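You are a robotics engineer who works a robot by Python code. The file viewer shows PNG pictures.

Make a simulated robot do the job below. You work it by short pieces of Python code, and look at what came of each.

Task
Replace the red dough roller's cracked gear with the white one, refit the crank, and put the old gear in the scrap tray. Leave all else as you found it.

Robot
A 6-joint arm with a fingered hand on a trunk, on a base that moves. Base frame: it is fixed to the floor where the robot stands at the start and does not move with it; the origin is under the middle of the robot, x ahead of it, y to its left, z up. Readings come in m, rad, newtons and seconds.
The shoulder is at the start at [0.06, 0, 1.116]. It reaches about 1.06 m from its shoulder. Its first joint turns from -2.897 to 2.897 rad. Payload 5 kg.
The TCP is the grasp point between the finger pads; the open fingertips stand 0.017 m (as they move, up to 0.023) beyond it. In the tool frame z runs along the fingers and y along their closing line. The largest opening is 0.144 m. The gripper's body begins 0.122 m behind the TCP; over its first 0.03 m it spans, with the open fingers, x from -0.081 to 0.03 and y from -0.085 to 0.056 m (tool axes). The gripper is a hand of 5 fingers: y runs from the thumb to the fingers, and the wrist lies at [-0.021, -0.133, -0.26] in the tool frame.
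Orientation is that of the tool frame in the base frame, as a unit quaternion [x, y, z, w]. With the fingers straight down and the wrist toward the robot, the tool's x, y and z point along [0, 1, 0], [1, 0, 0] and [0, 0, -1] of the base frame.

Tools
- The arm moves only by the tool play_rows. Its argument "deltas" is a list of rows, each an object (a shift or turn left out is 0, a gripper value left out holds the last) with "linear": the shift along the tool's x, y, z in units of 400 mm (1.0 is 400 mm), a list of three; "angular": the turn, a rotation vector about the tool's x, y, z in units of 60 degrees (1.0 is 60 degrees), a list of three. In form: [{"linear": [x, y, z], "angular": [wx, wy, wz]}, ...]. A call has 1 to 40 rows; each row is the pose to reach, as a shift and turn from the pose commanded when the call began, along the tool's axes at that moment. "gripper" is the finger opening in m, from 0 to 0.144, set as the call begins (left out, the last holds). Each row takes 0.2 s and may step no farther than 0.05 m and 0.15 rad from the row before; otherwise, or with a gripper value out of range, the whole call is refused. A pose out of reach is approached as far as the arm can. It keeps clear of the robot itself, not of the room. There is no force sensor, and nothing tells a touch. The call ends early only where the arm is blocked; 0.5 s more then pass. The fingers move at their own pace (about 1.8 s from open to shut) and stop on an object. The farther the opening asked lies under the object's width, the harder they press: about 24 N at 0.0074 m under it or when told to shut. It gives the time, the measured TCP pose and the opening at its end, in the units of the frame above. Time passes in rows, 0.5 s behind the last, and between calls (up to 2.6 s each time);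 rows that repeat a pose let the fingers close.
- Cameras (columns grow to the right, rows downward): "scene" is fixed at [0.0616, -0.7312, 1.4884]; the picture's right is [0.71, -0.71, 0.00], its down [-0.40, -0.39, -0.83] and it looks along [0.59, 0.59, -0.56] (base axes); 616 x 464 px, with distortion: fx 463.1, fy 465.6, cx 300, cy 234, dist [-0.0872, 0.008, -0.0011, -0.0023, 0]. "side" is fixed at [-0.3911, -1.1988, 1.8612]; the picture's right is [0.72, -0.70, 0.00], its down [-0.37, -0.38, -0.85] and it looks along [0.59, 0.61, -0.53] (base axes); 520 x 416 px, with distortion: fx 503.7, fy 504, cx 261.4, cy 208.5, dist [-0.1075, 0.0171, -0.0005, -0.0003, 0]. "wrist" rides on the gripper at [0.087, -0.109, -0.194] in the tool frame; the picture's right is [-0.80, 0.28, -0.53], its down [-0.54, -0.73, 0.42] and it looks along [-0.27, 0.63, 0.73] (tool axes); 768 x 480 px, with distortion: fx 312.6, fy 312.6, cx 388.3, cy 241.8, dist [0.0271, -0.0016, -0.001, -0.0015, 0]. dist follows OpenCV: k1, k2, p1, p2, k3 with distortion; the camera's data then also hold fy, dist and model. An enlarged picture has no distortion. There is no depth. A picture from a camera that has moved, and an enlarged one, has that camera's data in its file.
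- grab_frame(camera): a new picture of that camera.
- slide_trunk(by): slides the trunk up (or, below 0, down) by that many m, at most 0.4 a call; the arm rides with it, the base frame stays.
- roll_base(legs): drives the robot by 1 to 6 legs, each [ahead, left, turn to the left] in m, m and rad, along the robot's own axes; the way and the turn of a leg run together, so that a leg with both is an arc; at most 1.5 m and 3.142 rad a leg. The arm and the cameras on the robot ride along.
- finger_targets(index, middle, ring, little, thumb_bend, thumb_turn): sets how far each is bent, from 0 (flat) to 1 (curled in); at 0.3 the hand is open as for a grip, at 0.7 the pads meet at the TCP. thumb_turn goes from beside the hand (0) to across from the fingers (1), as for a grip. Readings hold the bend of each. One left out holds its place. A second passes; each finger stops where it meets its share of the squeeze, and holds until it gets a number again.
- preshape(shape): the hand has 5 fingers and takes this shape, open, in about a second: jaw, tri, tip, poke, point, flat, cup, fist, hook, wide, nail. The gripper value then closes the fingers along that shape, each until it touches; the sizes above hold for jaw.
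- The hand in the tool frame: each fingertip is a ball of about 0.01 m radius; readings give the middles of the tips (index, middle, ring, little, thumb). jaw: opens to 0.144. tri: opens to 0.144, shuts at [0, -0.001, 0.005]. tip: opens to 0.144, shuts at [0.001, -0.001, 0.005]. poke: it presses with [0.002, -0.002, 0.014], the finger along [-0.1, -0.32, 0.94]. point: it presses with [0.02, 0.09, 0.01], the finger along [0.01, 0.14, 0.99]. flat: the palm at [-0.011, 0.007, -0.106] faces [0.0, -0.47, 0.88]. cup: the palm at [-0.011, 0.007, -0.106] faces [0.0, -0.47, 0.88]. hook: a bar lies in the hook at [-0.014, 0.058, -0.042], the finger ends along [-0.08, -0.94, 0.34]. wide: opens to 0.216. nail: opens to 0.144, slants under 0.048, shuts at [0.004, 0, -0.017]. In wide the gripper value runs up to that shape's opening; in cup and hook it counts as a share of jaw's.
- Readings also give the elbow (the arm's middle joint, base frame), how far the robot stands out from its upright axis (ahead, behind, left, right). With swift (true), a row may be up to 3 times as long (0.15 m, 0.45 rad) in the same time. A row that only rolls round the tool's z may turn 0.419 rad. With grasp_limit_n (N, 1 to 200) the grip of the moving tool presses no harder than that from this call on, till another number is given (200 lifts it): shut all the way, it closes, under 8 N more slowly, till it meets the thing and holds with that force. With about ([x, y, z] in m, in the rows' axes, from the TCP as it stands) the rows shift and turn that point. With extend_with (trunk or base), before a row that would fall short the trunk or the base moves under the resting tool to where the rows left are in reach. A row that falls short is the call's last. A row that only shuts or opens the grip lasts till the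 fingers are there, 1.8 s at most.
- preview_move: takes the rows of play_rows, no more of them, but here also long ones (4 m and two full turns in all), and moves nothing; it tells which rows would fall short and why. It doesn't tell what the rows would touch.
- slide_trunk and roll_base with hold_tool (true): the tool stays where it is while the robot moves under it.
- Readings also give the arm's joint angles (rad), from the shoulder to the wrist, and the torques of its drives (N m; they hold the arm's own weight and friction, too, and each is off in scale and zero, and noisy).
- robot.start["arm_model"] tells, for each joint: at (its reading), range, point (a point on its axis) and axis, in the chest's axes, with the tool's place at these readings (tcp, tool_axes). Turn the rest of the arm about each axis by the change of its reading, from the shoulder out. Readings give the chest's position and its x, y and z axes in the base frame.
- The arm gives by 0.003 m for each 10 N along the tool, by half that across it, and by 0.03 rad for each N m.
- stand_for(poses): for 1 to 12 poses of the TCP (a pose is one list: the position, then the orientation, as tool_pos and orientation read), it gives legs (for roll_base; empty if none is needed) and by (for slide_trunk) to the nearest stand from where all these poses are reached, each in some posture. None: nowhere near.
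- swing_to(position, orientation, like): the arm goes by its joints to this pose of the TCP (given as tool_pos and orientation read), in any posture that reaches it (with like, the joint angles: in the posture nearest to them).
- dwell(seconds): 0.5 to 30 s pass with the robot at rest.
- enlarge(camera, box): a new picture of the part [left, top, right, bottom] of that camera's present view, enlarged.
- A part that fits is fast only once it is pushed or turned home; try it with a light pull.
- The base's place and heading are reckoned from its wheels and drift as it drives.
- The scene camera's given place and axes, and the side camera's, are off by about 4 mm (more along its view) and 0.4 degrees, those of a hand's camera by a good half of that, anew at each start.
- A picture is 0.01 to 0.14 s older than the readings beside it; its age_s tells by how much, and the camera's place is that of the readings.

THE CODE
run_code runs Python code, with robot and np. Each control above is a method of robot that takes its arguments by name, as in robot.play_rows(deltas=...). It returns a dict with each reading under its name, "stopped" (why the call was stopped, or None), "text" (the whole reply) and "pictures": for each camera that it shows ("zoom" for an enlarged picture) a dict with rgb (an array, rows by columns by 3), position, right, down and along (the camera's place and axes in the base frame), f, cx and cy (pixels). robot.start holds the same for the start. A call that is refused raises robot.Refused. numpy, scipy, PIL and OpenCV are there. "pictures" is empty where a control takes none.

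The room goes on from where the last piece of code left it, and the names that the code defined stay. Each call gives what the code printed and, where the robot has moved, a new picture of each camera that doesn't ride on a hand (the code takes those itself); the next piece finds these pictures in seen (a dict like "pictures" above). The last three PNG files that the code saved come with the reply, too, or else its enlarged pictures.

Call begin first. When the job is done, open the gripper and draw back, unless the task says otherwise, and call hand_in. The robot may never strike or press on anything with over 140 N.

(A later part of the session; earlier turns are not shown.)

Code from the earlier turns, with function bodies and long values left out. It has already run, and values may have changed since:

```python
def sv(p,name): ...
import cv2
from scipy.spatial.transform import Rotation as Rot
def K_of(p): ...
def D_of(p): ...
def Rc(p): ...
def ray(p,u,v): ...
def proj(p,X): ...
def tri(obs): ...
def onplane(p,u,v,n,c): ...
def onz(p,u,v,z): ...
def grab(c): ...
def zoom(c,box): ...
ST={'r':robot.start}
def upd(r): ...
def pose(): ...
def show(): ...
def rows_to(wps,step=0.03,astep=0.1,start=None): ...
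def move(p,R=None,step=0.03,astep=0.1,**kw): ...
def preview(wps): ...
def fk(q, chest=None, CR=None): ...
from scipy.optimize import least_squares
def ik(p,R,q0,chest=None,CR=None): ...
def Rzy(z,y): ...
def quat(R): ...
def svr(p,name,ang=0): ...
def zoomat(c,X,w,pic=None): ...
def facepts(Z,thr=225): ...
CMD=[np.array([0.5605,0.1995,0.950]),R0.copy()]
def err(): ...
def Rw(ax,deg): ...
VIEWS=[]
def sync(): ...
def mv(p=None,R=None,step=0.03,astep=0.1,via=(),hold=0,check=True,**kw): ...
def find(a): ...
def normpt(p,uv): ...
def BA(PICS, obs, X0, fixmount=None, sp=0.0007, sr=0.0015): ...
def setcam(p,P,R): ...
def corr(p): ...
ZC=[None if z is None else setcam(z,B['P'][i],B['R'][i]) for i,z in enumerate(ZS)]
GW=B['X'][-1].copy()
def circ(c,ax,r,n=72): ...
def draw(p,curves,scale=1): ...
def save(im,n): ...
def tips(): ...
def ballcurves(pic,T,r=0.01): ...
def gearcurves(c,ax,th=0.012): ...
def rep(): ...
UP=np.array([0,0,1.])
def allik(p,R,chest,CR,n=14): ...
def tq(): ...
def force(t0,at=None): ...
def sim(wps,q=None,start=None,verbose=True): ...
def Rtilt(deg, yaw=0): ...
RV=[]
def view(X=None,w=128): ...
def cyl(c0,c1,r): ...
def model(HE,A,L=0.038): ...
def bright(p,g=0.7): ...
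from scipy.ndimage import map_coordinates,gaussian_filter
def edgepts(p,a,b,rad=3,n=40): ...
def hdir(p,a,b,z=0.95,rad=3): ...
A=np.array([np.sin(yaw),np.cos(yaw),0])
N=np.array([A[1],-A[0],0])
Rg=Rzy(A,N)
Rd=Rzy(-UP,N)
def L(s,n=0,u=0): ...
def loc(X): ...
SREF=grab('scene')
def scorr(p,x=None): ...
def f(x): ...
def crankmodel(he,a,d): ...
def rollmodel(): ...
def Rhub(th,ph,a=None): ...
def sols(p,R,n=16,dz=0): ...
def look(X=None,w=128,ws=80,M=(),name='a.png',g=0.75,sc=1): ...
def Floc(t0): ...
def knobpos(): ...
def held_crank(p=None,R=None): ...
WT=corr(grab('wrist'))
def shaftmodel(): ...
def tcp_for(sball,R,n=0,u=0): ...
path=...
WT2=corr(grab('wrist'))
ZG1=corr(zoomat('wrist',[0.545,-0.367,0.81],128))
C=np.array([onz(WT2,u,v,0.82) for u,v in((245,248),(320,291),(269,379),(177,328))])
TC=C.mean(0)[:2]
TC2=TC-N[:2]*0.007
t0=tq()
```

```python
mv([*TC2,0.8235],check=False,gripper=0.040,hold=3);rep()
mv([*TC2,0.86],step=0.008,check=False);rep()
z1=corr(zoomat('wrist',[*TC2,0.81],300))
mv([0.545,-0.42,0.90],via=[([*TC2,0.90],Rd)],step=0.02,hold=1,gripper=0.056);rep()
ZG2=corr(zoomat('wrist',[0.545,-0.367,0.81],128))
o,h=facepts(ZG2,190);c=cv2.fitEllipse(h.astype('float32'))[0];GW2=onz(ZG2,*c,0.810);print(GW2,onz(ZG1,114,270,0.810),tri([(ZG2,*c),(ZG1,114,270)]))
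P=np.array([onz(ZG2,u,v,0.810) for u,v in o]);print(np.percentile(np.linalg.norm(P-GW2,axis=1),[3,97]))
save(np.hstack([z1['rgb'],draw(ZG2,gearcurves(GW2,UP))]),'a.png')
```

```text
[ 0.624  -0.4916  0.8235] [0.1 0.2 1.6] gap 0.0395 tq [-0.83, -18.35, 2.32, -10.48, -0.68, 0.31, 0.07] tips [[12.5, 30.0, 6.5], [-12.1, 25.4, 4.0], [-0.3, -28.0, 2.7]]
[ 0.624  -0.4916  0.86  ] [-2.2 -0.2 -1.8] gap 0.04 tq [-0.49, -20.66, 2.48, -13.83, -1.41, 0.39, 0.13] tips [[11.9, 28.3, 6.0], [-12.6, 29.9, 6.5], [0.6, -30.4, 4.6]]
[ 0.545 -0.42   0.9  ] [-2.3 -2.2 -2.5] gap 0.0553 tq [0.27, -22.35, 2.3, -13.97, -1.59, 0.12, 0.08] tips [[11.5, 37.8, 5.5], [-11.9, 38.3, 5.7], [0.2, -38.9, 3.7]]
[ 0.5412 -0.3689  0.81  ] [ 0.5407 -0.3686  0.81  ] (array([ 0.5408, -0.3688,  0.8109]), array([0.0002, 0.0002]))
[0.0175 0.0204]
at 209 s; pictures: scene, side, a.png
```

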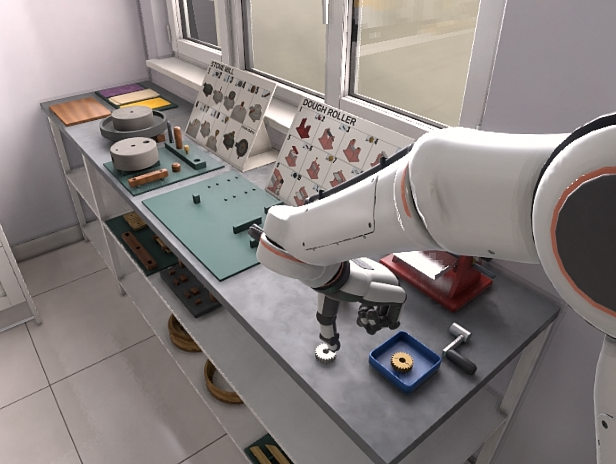

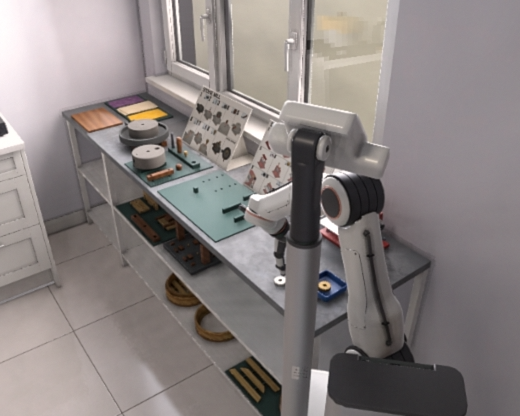

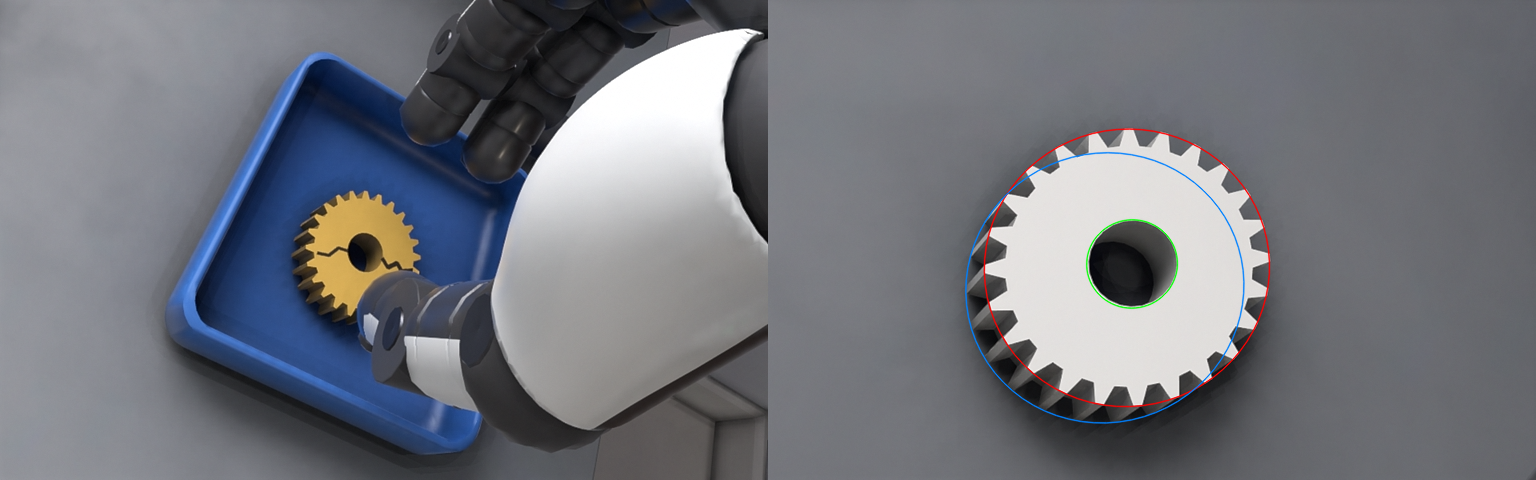

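```python
GW2=np.array([0.541,-0.3688,0.810])
RP=Rzy(-UP*np.cos(np.radians(1))-A*np.sin(np.radians(1)),N);print(RP.T@(-UP),Rtilt(1).T@A)
G=GW2[:2]+np.array([0.001,0.001])
mv([*G,0.85],RP,via=[([*G,0.89],RP)],step=0.02,gripper=0.052)
mv([*G,0.826],step=0.01,hold=1);t0=tq();rep()
for z in np.arange(0.823,0.812,-0.001):
    mv([*G,z],check=False);F=Floc(t0);print(round(z,4),F)
    if F[2]>2.0: break
look(X=GW2,w=160,ws=80,M=gearcurves(GW2,UP),name='b.png')
mv(check=False,gripper=0.0,grasp_limit_n=14,hold=5);rep()
mv(CMD[0]+UP*0.025,step=0.005,check=False);rep()
zw,zs=look(X=GW2+UP*0.025,w=160,ws=80,M=gearcurves(GW2+UP*0.025,UP),g=1)
```

```text
[0.0175 0.     0.9998] [0.0175 0.     0.9998]
[ 0.542  -0.3678  0.826 ] [-0.7 -1.3 -2. ] gap 0.0522 tq [-0.63, -25.43, 2.26, -13.6, -1.63, 0.53, 0.13] tips [[12.5, 35.5, 4.6], [-12.5, 35.9, 4.7], [-0.4, -36.5, 4.1]]
0.823 [ 0.1  0.2 -0.3]
0.822 [ 0.2 -0.2  0.2]
0.821 [ 0.  -0.1 -0.2]
0.82 [ 0.4 -0.2 -0.3]
0.819 [ 0.2 -0.1  0.2]
0.818 [ 0.3 -0.6  3. ]
[ 0.542  -0.3678  0.818 ] [ 0.5  0.4 -1.4] gap 0.0311 tq [0.11, -24.88, 2.4, -12.6, -1.48, 0.48, 0.14] tips [[12.1, 24.6, 4.5], [-13.0, 24.5, 4.7], [0.4, -26.2, 4.7]]
[ 0.542  -0.3678  0.843 ] [ 0.  -0.1 -1.4] gap 0.0307 tq [-0.18, -25.82, 2.55, -13.33, -1.5, 0.34, 0.07] tips [[12.3, 25.3, 6.1], [-13.0, 24.5, 4.7], [0.4, -26.2, 4.7]]
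at 219 s; pictures: scene, side, b.png, a.png
```

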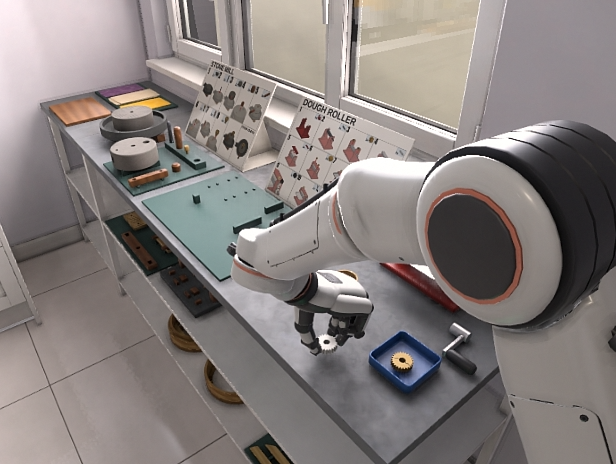

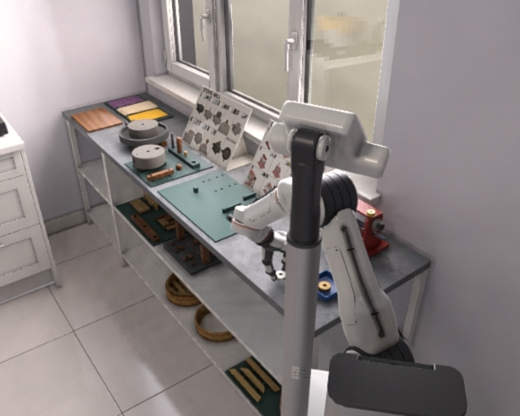

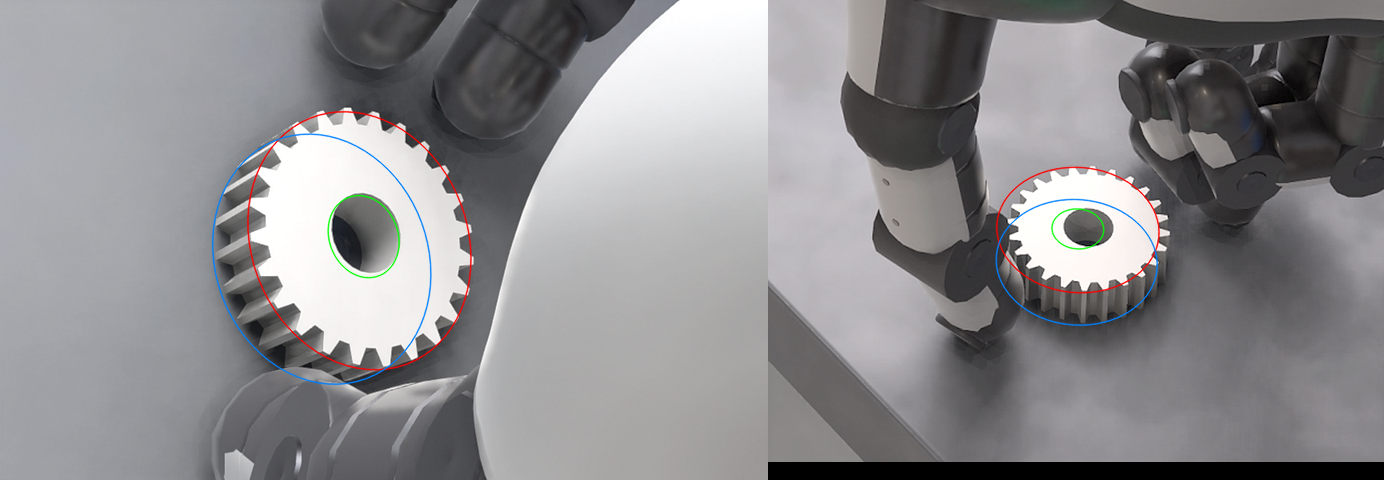

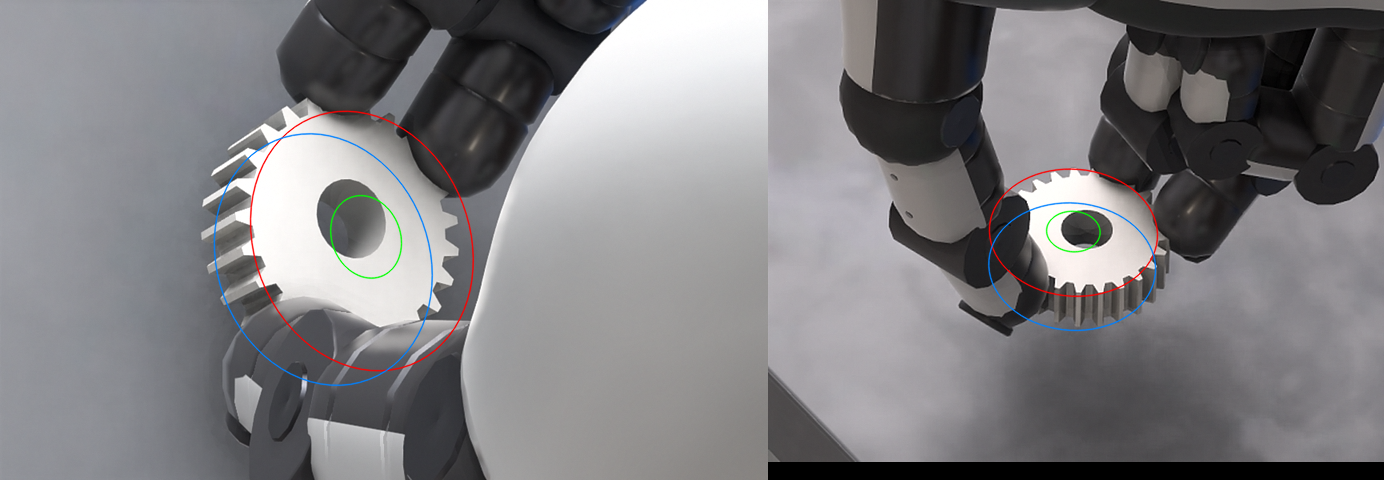

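```python
from scipy.spatial import cKDTree
# tooth profile from the flat view
o,h=facepts(ZC[4],205);Pp=np.array([onz(ZC[4],u,v,GW[2]) for u,v in o]);Hh=np.array([onz(ZC[4],u,v,GW[2]) for u,v in h]);c0=Hh.mean(0)
d=Pp-c0;th=np.arctan2(d[:,1],d[:,0]);rr=np.linalg.norm(d,axis=1)
ph=np.angle(np.sum((rr-rr.mean())*np.exp(24j*th)))/24
tt=np.abs(((th-ph)*24/(2*np.pi)+0.5)%1-0.5);print([(round(a,2),round(np.median(rr[np.abs(tt-a)<0.02])*1000,2)) for a in np.arange(0,0.51,0.05)])
gx=np.arange(0,0.51,0.025);gy=np.array([np.median(rr[np.abs(tt-a)<0.015]) for a in gx])
T=np.linspace(0,2*np.pi,9600,endpoint=False);RRp=np.interp(np.abs((T*24/(2*np.pi)+0.5)%1-0.5),gx,gy)
PROF=np.c_[RRp*np.cos(T),RRp*np.sin(T)];KD=cKDTree(PROF)
def rays(p,uv):
    x=cv2.undistortPoints(np.array(uv,float).reshape(-1,1,2),K_of(p),D_of(p))[:,0];return np.c_[x,np.ones(len(x))]@Rc(p).T
def fitgear(Z,c0,R0_,thr=None):
    g=Z['rgb'].min(axis=2)
    if thr is None:
        uv=proj(Z,circ(c0,R0_[:,2],0.012)).round().astype(int);thr=np.percentile(g[uv[:,1],uv[:,0]],60)*0.86
    o,h=facepts(Z,thr);do,dh=rays(Z,o),rays(Z,h);O=np.array(Z['position'])
    def f(x):
        R=R0_@Rot.from_rotvec([x[3],x[4],0]).as_matrix()@Rot.from_rotvec([0,0,x[5]]).as_matrix();c=c0+x[:3];n=R[:,2]
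        def pl(dd): return ((O+dd*((c-O)@n/(dd@n))[:,None]-c)@R)[:,:2]
        return np.r_[KD.query(pl(do))[0],np.linalg.norm(pl(dh),axis=1)-0.00643]*1000
    ch=rays(Z,[cv2.fitEllipse(h.astype('float32'))[0]])[0];n=R0_[:,2];ci=O+ch*((c0-O)@n/(ch@n))
    best=min((least_squares(f,np.r_[ci-c0,0,0,p0],loss='cauchy',f_scale=0.15,x_scale=[.001,.001,.001,.05,.05,.05]) for p0 in np.arange(0,0.26,0.065)),key=lambda s:s.cost)
    x=best.x;R=R0_@Rot.from_rotvec([x[3],x[4],0]).as_matrix()@Rot.from_rotvec([0,0,x[5]]).as_matrix()
    return c0+x[:3],R,np.mean(np.abs(best.fun)<0.2)
def camtool(Z):
    # tool pose implied by the (corrected) wrist camera pose
    R=Rc(Z)@CAMRc.T;return np.array(Z['position'])-R@CAMPc,R
# mean mount from the views taken so far
ps=[];Rs=[]
for v in VIEWS+RV:
    w=corr(v['W']);ps.append(v['R'].T@(w['position']-v['p']));Rs.append(v['R'].T@Rc(w))
CAMPc=np.mean(ps,0);CAMRc=Rot.from_matrix(np.array(Rs)).mean().as_matrix();print(CAMPc,np.std(ps,0))
def inhand(thr=None):
    Z=corr(zoomat('wrist',CMD[0]+CMD[1]@[0,0,0.007],160));p,R=camtool(Z)
    c,Rg_,q=fitgear(Z,p+R@[0.001,0,0.007],R,thr)
    return R.T@(c-p),R.T@Rg_,q,Z,c,Rg_
cT,RT,q,Z,c,Rgw=inhand();print(cT*1000,RT[:,2],q)
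save(draw(Z,[c+np.c_[PROF[::10],np.zeros(960)]@Rgw.T,circ(c,Rgw[:,2],0.00643),circ(c+Rgw[:,2]*0.012,Rgw[:,2],0.00643),circ(c+Rgw[:,2]*0.012,Rgw[:,2],0.0204)],2),'a.png')
```

```text
[(np.float64(0.0), np.float64(20.41)), (np.float64(0.05), np.float64(20.4)), (np.float64(0.1), np.float64(20.31)), (np.float64(0.15), np.float64(19.67)), (np.float64(0.2), np.float64(18.99)), (np.float64(0.25), np.float64(18.33)), (np.float64(0.3), np.float64(17.85)), (np.float64(0.35), np.float64(17.72)), (np.float64(0.4), np.float64(17.7)), (np.float64(0.45), np.float64(17.69)), (np.float64(0.5), np.float64(17.7))]
[ 0.083  -0.1086 -0.1934] [0.0008 0.0008 0.0008]
[  67.0938  -80.1659 -148.7086] [-0.9965  0.0733  0.0406] 0.13401109057301294
at 219 s; pictures: a.png
```

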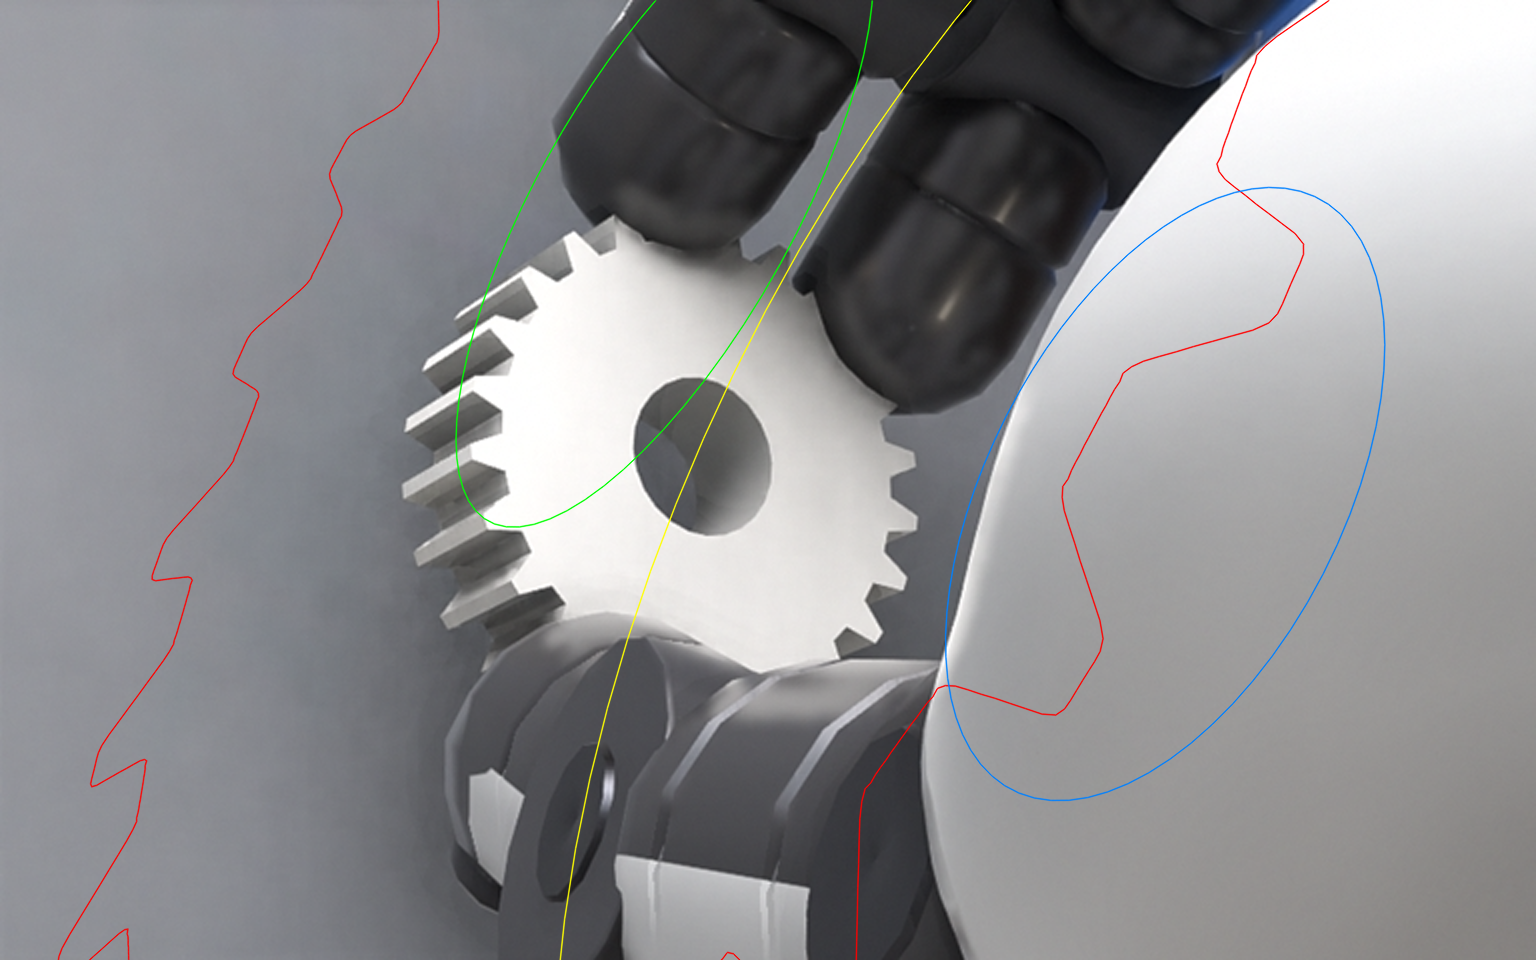

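```python
def fitedges(pics,curvefn,x0,scale,rads=(8,5,3,2,2),prior=None,minG=3,signs=None):
    # curvefn(x,pic)-> list of polylines (n,3); returns fitted x
    G=[gaussian_filter(((p['rgb']/255.)**0.75*255).mean(2),0.9) for p in pics];x=np.array(x0,float)
    for rad in rads:
        D=[]
        for p,g in zip(pics,G):
            cs=curvefn(x,p);uv=[proj(p,c) for c in cs];t=np.vstack([np.gradient(u,axis=0) for u in uv]);uv=np.vstack(uv)
            t/=np.linalg.norm(t,axis=1)[:,None]+1e-9;n=np.c_[-t[:,1],t[:,0]];s=np.arange(-rad-1,rad+1.01,0.25)
            P=uv[:,None,:]+s[None,:,None]*n[:,None,:]
            v=map_coordinates(g,[P[...,1],P[...,0]],order=1,mode='nearest');gr=np.abs(np.gradient(gaussian_filter(v,(0,2)),axis=1))*4
            k=np.argmax(gr*np.exp(-0.5*(s/(1.5*rad))**2),axis=1);m=gr[np.arange(len(k)),k]
            ok=(m>minG)&(k>1)&(k<len(s)-2);D.append((P[np.arange(len(k)),k],n,ok))
        def f(xx):
            r=[(((np.vstack([proj(p,c) for c in curvefn(xx,p)])-q)*n).sum(1))[ok] for p,(q,n,ok) in zip(pics,D)]
            return np.concatenate(r+([prior(xx)] if prior else []))
        s=least_squares(f,x,loss='cauchy',f_scale=max(0.5,rad/4),x_scale=scale);x=s.x
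    return x,np.mean(np.abs(s.fun)<0.7),len(s.fun)
def gearpose(x,c0,R): return c0+x[:3],R@Rot.from_rotvec([x[3],x[4],0]).as_matrix()@Rot.from_rotvec([0,0,x[5]]).as_matrix()
def gearc(c,R): return [c+np.c_[PROF[::16],np.zeros(600)]@R.T,c+0.00643*np.c_[np.cos(T[::80]),np.sin(T[::80]),np.zeros(120)]@R.T]
def inhand(uvh,Z=None,zt=0.007):
    Z=Z or corr(zoomat('wrist',CMD[0]+CMD[1]@[0,0,0.007],160));p,R=camtool(Z)
    c0=onplane(Z,*uvh,R[:,2],R[:,2]@p+zt);res=[]
    for p0 in np.arange(0,0.26,0.044):
        res.append(fitedges([Z],lambda x,pp:gearc(*gearpose(x,c0,R)),[0,0,0,0,0,p0],[.001,.001,.001,.05,.05,.05],rads=(6,4,3,2,2)))
    x,q,n=max(res,key=lambda r:r[1]*r[2]);c,Rg_=gearpose(x,c0,R)
    return R.T@(c-p),R.T@Rg_,(q,n),Z,c,Rg_
cT,RT,q,Z,c,Rgw=inhand((351,228),Z);print(cT*1000,RT[:,2],q)
def showgear(Z,c,Rgw,name='a.png'): save(draw(Z,gearc(c,Rgw)+[circ(c+Rgw[:,2]*0.012,Rgw[:,2],0.00643),circ(c+Rgw[:,2]*0.012,Rgw[:,2],0.0204)],2)[100:800,250:1100],name)
showgear(Z,c,Rgw)
```

```text
[0.2274 0.5048 6.0559] [ 0.0021 -0.0009  1.    ] (np.float64(0.6451612903225806), 589)
at 219 s; pictures: a.png
```

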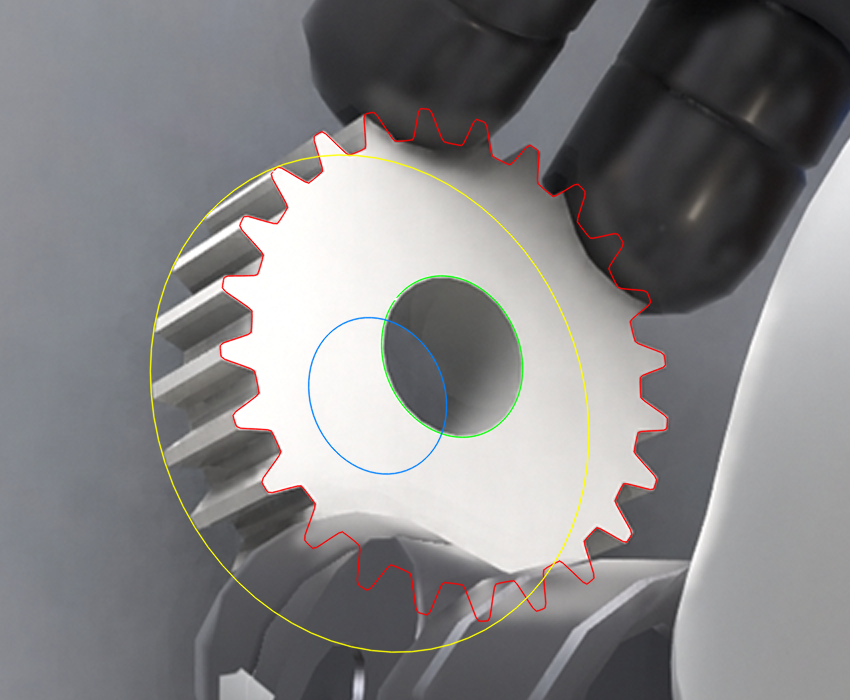

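```python
R3=Rtilt(2.0)
def tcp_gear(sf,n=0,u=0,R=None): # sf: s of the gear's outer (hand side) face
    R=R3 if R is None else R;return L(sf,n,u)-R@cT
path=[([0.545,-0.39,0.97],Rd),([0.76,-0.60,0.98],Rd),([0.80,-0.62,1.0],Rtilt(60)),([0.82,-0.63,0.98],Rtilt(30)),(L(-0.08,0,0.02),Rtilt(8)),(tcp_gear(-0.045,0,0.008),R3)]
sim(path)
mv(*path[1],via=path[:1],step=0.025);mv(*path[2],astep=0.05);mv(*path[3],astep=0.05);mv(*path[4],astep=0.07);mv(*path[5],step=0.012,hold=1);rep()
cT2,RT2,q,Z,c,Rgw=inhand((351,228));print(cT2*1000,RT2[:,2],q,loc(c))
showgear(bright(Z),c,Rgw,'b.png')
look(X=L(0.0),w=200,ws=110,M=shaftmodel()+gearc(c,Rgw))
```

```text
to [ 0.545 -0.39   0.97 ] q [-0.71  0.29  1.76 -1.09  1.32  1.41] maxstep 0.05 err 0.0000 min|q6| 1.16 margin 0.79 elbow [ 0.3  -0.76  1.38] wrist [ 0.41 -0.39  1.23]
to [ 0.76 -0.6   0.98] q [-0.09  0.12  1.95 -0.94  0.86  1.06] maxstep 0.04 err 0.0000 min|q6| 0.86 margin 0.60 elbow [ 0.33 -0.84  1.4 ] wrist [ 0.63 -0.6   1.24]
to [ 0.8  -0.62  1.  ] q [0.22 0.01 2.15 0.26 0.22 0.35] maxstep 0.34 err 0.0000 min|q6| 0.22 margin 0.42 elbow [ 0.31 -0.88  1.41] wrist [ 0.65 -0.75  1.21]
to [ 0.82 -0.63  0.98] q [ 0.46  0.2   2.29  1.99  0.79 -1.54] maxstep 0.47 err 0.0000 min|q6| 0.19 margin 0.28 elbow [ 0.38 -0.88  1.39] wrist [ 0.65 -0.84  1.09]
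to [ 0.864  -0.6183  0.9033] q [ 0.5   0.72  2.1   1.98  1.45 -1.85] maxstep 0.10 err 0.0000 min|q6| 0.89 margin 0.29 elbow [ 0.53 -0.87  1.3 ] wrist [ 0.69 -0.86  0.92]
to [ 0.8677 -0.5896  0.8913] q [ 0.44  0.84  2.04  2.02  1.58 -1.9 ] maxstep 0.07 err 0.0000 min|q6| 1.52 margin 0.49 elbow [ 0.55 -0.85  1.26] wrist [ 0.7  -0.83  0.88]
[ 0.8677 -0.5896  0.8913] [-0.6  0.2 -0.8] gap 0.0325 tq [-0.5, -26.96, 2.16, -8.98, 0.7, 3.03, -0.2] tips [[12.5, 23.9, 5.0], [-11.9, 23.7, 5.2], [0.4, -26.2, 4.7]]
[ 2.3546  3.8188 12.5435] [-0.1766  0.0391  0.9835] (np.float64(0.3373015873015873), 252) [-0.0398  0.0024  0.008 ]
at 233 s; pictures: scene, side, b.png, a.png
```

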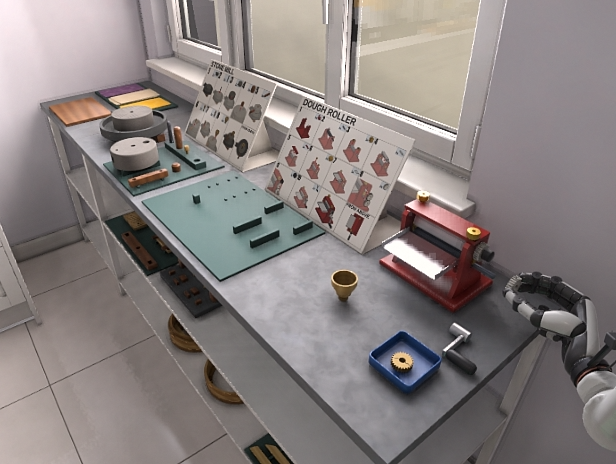

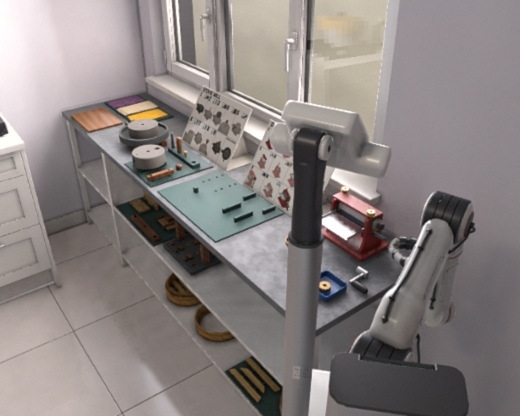

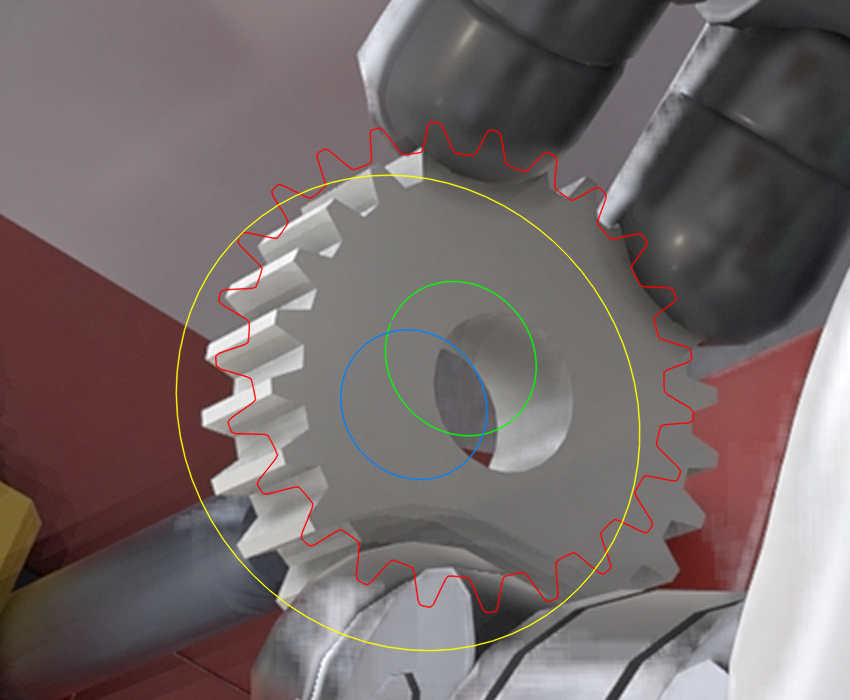

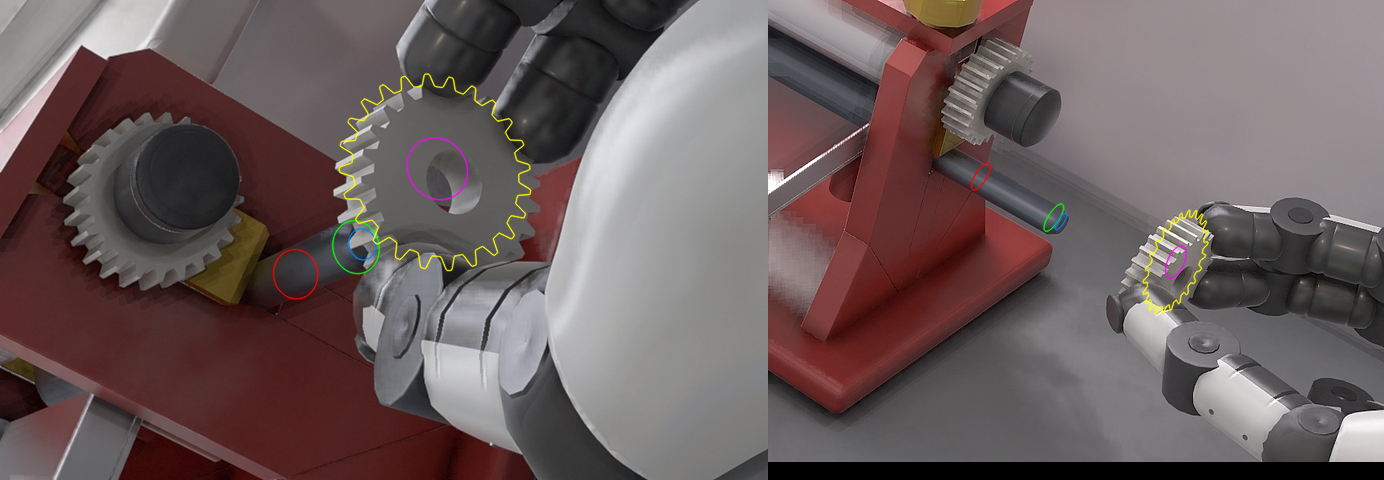

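```python
def inhand2(Z=None):
    Z=Z or corr(zoomat('wrist',CMD[0]+CMD[1]@[0,0,0.007],160));p,R=camtool(Z)
    c0=p+R@cT;R0_=R@RT;res=[]
    for p0 in(-0.08,-0.04,0,0.04,0.08):
        res.append(fitedges([Z],lambda x,pp:gearc(*gearpose(x,c0,R0_)),[0,0,0,0,0,p0],[.001,.001,.001,.05,.05,.05],rads=(6,4,3,2,2),minG=1.5))
    x,q,n=max(res,key=lambda r:r[1]*r[2]);c,Rg_=gearpose(x,c0,R0_)
    return R.T@(c-p),R.T@Rg_,(q,n),Z,c,Rg_
cT2,RT2,q,Z,c,Rgw=inhand2(Z);print(cT2*1000,RT2[:,2],q,loc(c))
showgear(bright(Z),c,Rgw,'b.png')
def sil(p,c0,c1,r,n=40):
    ax=(c1-c0)/np.linalg.norm(c1-c0);v=np.array(p['position'])-c0;v-=ax*(v@ax);dd=np.linalg.norm(v);v/=dd;w=np.cross(ax,v);k=r/dd
    t=np.linspace(0,1,n)[:,None];return [c0+(c1-c0)*t+r*(v*k+sg*w*np.sqrt(1-k*k)) for sg in(1,-1)]
zw=corr(zoomat('wrist',L(0.03),128));zs=scorr(zoomat('scene',L(0.02),60,scorr(SREF)))
def shaftc(p,n=0,u=0,s0=0.055,s1=0.008): return sil(p,L(s0,n,u),L(s1,n,u),0.006)
save(np.hstack([draw(bright(zw,0.6),shaftc(zw)+shaftmodel()[1:]+rollmodel()[2:]),cv2.copyMakeBorder(draw(bright(zs,0.6),shaftc(zs)+shaftmodel()[1:]+rollmodel()[2:]),0,18,0,0,cv2.BORDER_CONSTANT)[:480]]),'a.png')
```

```text
[-0.0783  0.5144  7.4939] [0.0135 0.0454 0.9989] (np.float64(0.7761437908496732), 612) [-0.045  -0.001   0.0057]
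at 233 s; pictures: b.png, a.png
```

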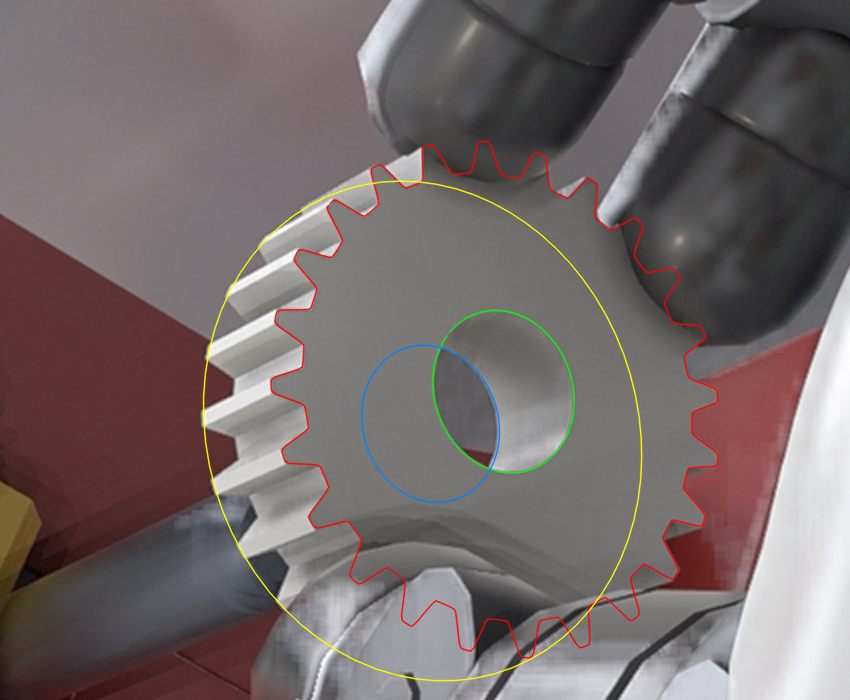

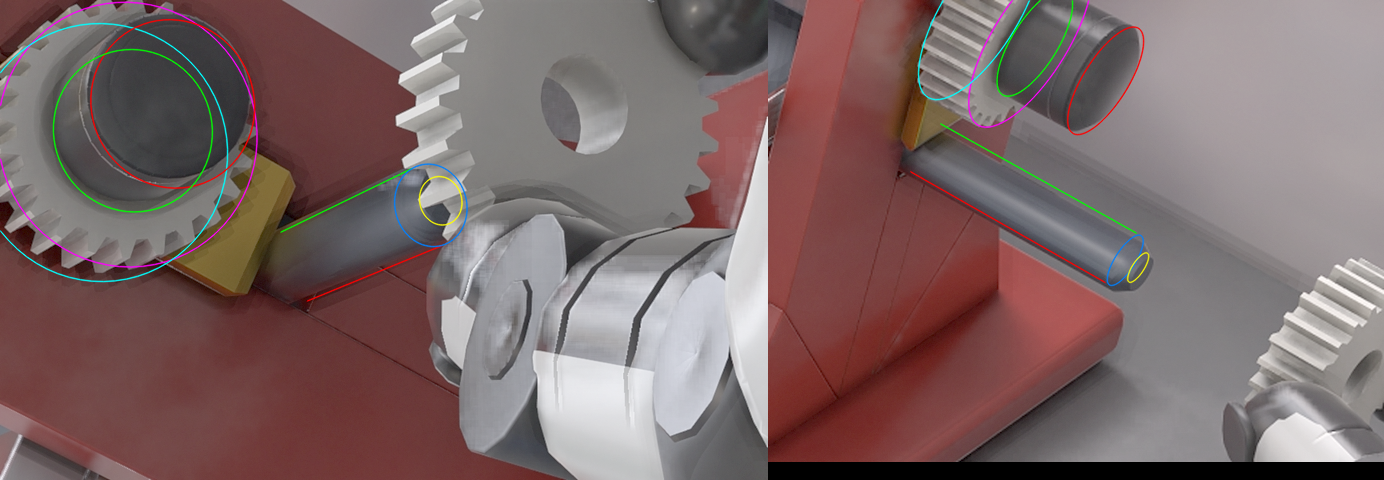

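```python
cT,RT=cT2,RT2
R3=Rw('z',2.5)@Rtilt(2.3);ax=R3@RT[:,2];print(ax@N,ax@UP)
mv(tcp_gear(-0.025,0.0005,0.0015),R3,step=0.01);t0=tq()
mv(tcp_gear(-0.013,0.0005,0.0015),R3,step=0.005,check=False);print(Floc(t0),err())
cT2,RT2,q,Z,c,Rgw=inhand2();print(cT2*1000,RT2[:,2],q,loc(c),loc(c+Rgw[:,2]*0.012))
zs=scorr(zoomat('scene',L(0.01),60,scorr(SREF)))
M=gearc(c,Rgw)+[circ(c+Rgw[:,2]*0.012,Rgw[:,2],0.00643)]+shaftmodel()[1:]
save(np.hstack([draw(bright(Z,0.7),M+shaftc(Z)),cv2.copyMakeBorder(draw(bright(zs,0.7),M+shaftc(zs)),0,18,0,0,cv2.BORDER_CONSTANT)[:480]]),'a.png')
```

```text
0.0018394084613063875 -0.026594679476787498
[ 0.4  0.3 -0.3] (array([-1.6145,  0.9258, -1.579 ]), array([ 0.1121, -0.1279, -0.1775]))
[-0.0405  0.4616  7.379 ] [0.0135 0.0469 0.9988] (np.float64(0.7313691507798961), 577) [-0.0143  0.0005 -0.0003] [-0.0023  0.0005 -0.0005]
at 234 s; pictures: scene, side, a.png
```

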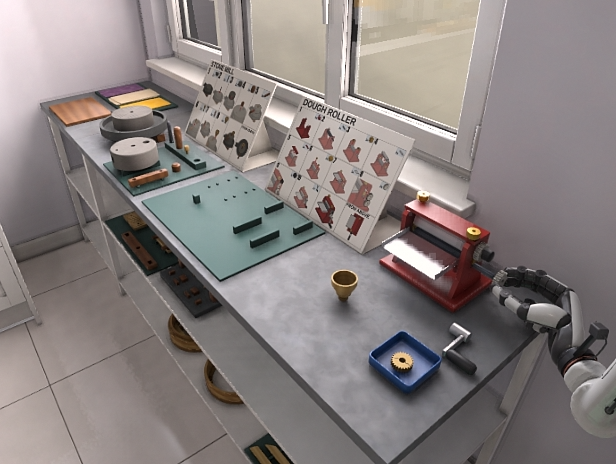

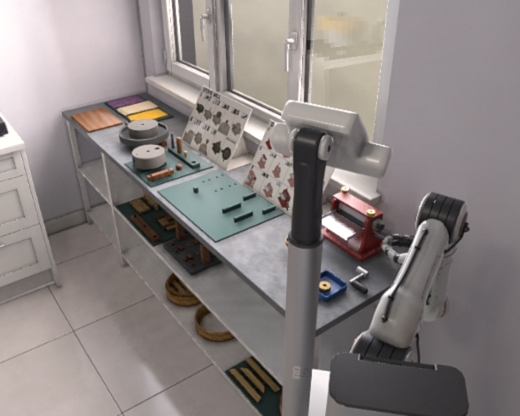

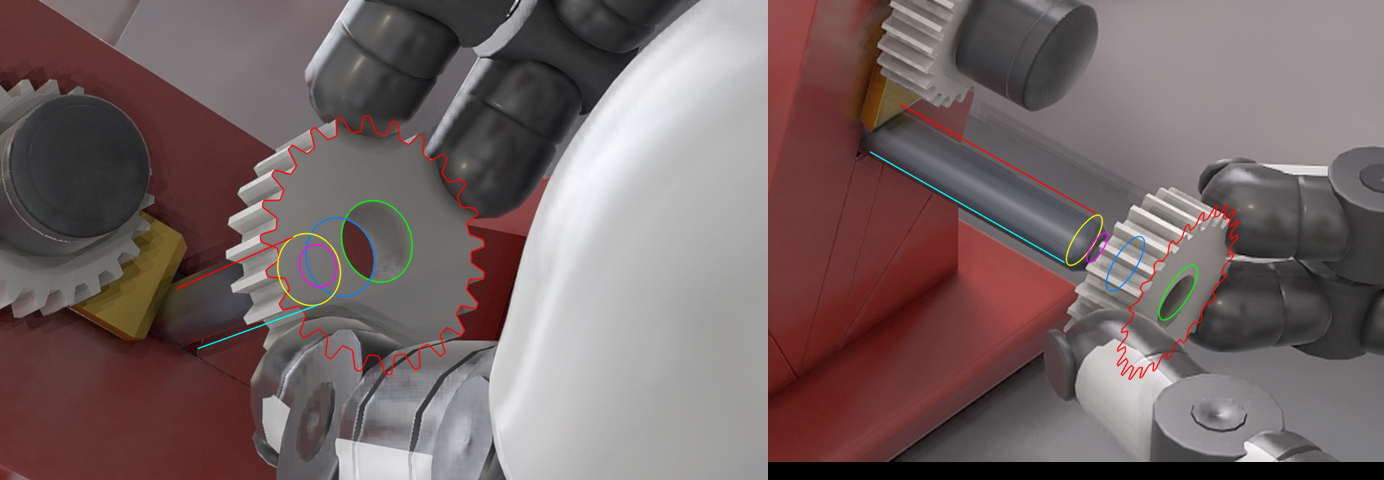

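```python
t0=tq()
for sf in(-0.010,-0.008,-0.006,-0.004,-0.002,0.001,0.004,0.008,0.012,0.016,0.020,0.024):
    mv(tcp_gear(sf,0.0003,0.0015),R3,step=0.003,check=False);F=Floc(t0);print(sf,F,np.round(err()[0],1),ST['r']['finger_gap'])
    if np.abs(F).max()>5: break
cT2,RT2,q,Z,c,Rgw=inhand2();print(cT2*1000,RT2[:,2],q,loc(c),loc(c+Rgw[:,2]*0.012))
def phase(R): return (np.degrees(np.arctan2(R[:,0]@N,R[:,0]@UP))+7.5)%15-7.5
Zu=corr(zoomat('wrist',L(0.039,0,0.03),128));res=[]
def upc(c,R): return gearc(c,R)[:1]
for p0 in np.arange(0,0.26,0.044):
    res.append(fitedges([Zu],lambda x,pp:upc(*gearpose(x,L(0.039,0,0.039),Rg)),[0,0,0,0,0,p0],[.001,.001,.001,.05,.05,.05],rads=(8,5,3,2,2),minG=1.5,prior=lambda x:x[3:5]/0.003))
x,qq,n=max(res,key=lambda r:r[1]*r[2]);cu,Ru=gearpose(x,L(0.039,0,0.039),Rg);print('upper',loc(cu),qq,n,'phase upper',phase(Ru),'phase new',phase(Rgw))
save(np.hstack([draw(bright(Z,0.7),gearc(c,Rgw)),draw(bright(Zu,0.7),upc(cu,Ru))]),'a.png')
```

```text
-0.01 [-1.4 -1.   0.4] [-0.4  0.1 -0.9] 0.0325
-0.008 [-1.3 -0.9  0.4] [-1.5 -0.2 -1.3] 0.0325
-0.006 [-0.1  0.2 -0.2] [-0.6  1.  -0.3] 0.0325
-0.004 [-1.4 -0.1  0.1] [-0.1 -0.2 -1.6] 0.0325
-0.002 [-3.5 -0.9  1.2] [-0.7 -0.7 -1.3] 0.0326
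0.001 [-1.2  1.   1.1] [-0.5  0.2 -0.7] 0.0326
0.004 [-1.9  0.7  2.2] [-0.4 -1.8 -2.3] 0.0326
0.008 [-1.9  0.2  1.6] [-0.9 -0.4 -0.9] 0.0326
0.012 [-1.6  0.8  0.7] [-0.2  1.1 -1.4] 0.0326
0.016 [-1.7  0.4  2. ] [ 0.4  0.4 -1.3] 0.0326
0.02 [-2.8  0.5  2.4] [-1.1  0.3 -1.6] 0.0323
0.024 [-2.5  0.5  1.2] [-0.2 -2.6 -0.8] 0.0323
[0.2531 0.1995 6.3384] [0.0359 0.0477 0.9982] (np.float64(0.6517857142857143), 560) [ 0.0208 -0.0007 -0.0003] [ 0.0328 -0.0006 -0.0004]
upper [0.0401 0.0004 0.038 ] 0.73125 480 phase upper 4.563878007421039 phase new 1.7936300468798088
at 242 s; pictures: scene, side, a.png
```

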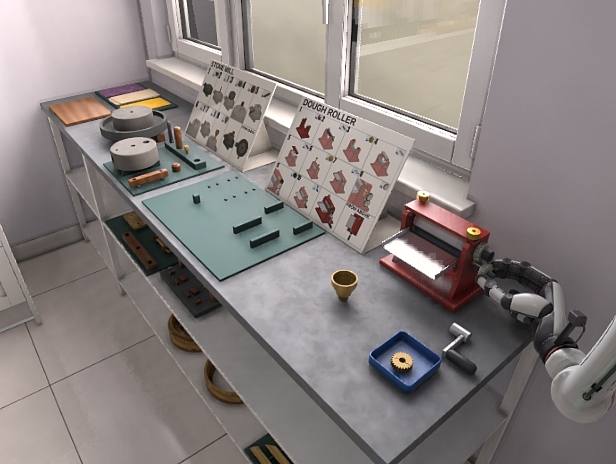

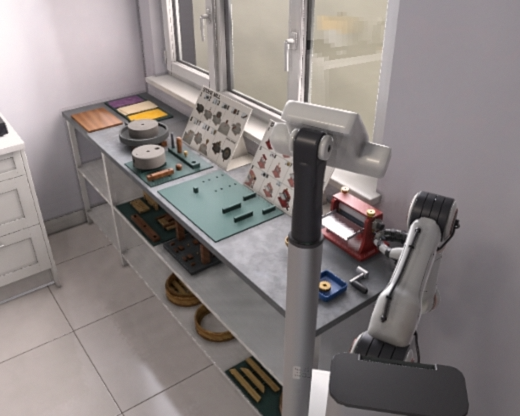

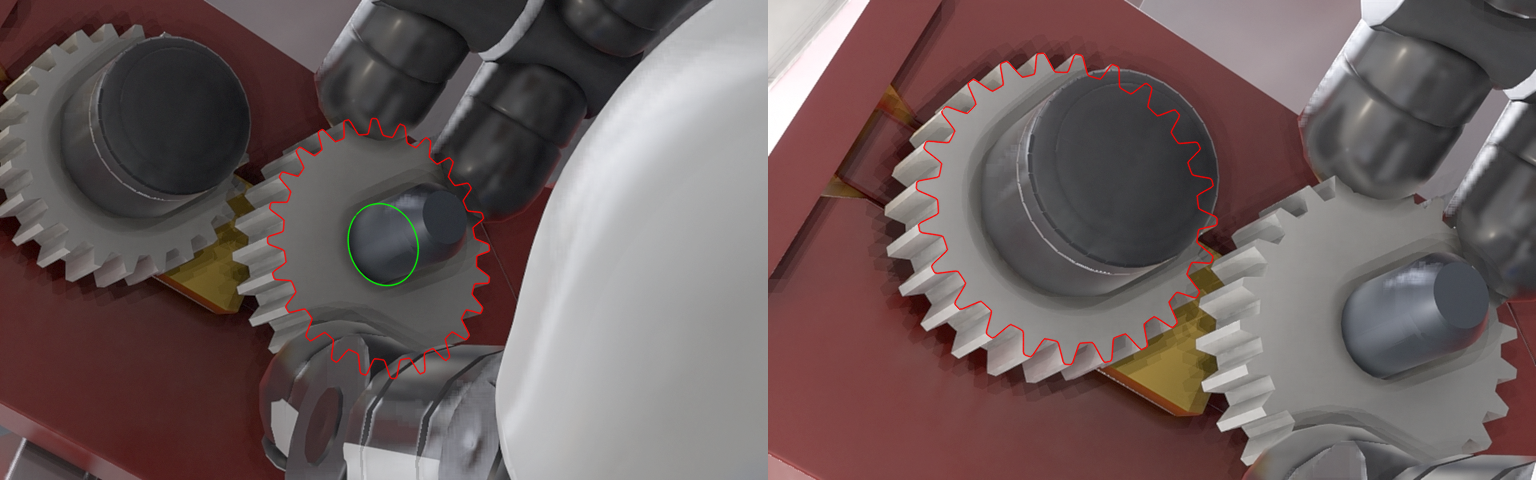

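```python
R3=Rot.from_rotvec(A*np.radians(1.0)).as_matrix()@R3
for sf in(0.027,0.030,0.032,0.034,0.036,0.038,0.040,0.041,0.042,0.043,0.044,0.045,0.046,0.047,0.048):
    mv(tcp_gear(sf,0.0005,0.002),R3,step=0.003,check=False);F=Floc(t0);print(sf,F,np.round(err()[0],1),ST['r']['finger_gap'])
    if np.abs(F).max()>7: break
SF=sf
def measure_gears():
    Zu=corr(zoomat('wrist',L(0.039,0,0.018),160));out=[]
    for c0,fn in((L(0.040,0.0004,0.038),upc),(L(0.040,0,0),gearc)):
        res=[fitedges([Zu],lambda x,pp:fn(*gearpose(x,c0+A*ds,Rg)),[0,0,0,0,0,p0],[.001,.001,.001,.05,.05,.05],rads=(6,4,3,2,2),minG=1.5,prior=lambda x:x[3:5]/0.003)+(ds,) for p0 in np.arange(0,0.26,0.044) for ds in(0,)]
        x,qq,n,ds=max(res,key=lambda r:r[1]*r[2]);c,R=gearpose(x,c0+A*ds,Rg);out.append((c,R));print(loc(c)*1000,round(qq,2),n,'phase',phase(R))
    return Zu,out
Zu,out=measure_gears()
zs=scorr(zoomat('scene',L(0.035,0,0.01),60,scorr(SREF)))
save(np.hstack([draw(bright(Zu,0.7),upc(*out[0])+gearc(*out[1])),cv2.copyMakeBorder(bright(zs,0.7)['rgb'],0,18,0,0,cv2.BORDER_CONSTANT)[:480]]),'a.png')
```

```text
0.027 [-3.3 -0.1  0.9] [-1.1 -0.9 -1.2] 0.0323
0.03 [-0.8 -0.3  0.2] [ 0.5 -0.3 -2.2] 0.0321
0.032 [-3.4 -2.   1.6] [-1.1 -0.5 -1.4] 0.0321
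0.034 [-2.1 -0.9  0.4] [-0.7 -0.7 -2. ] 0.0321
0.036 [-3.7 -2.1  0.8] [-1.4 -0.6 -0.7] 0.0311
0.038 [-2.6 -1.2  0.6] [-1.5 -1.  -1.9] 0.0311
0.04 [-7.3  0.2  0.2] [-0.4 -3.3 -1. ] 0.028
[40.3181  1.6801 38.524 ] 0.66 459 phase 4.658269155789927
[38.1563  0.0034  0.73  ] 0.62 488 phase 1.9991699741997486
at 246 s; pictures: scene, side, a.png
```

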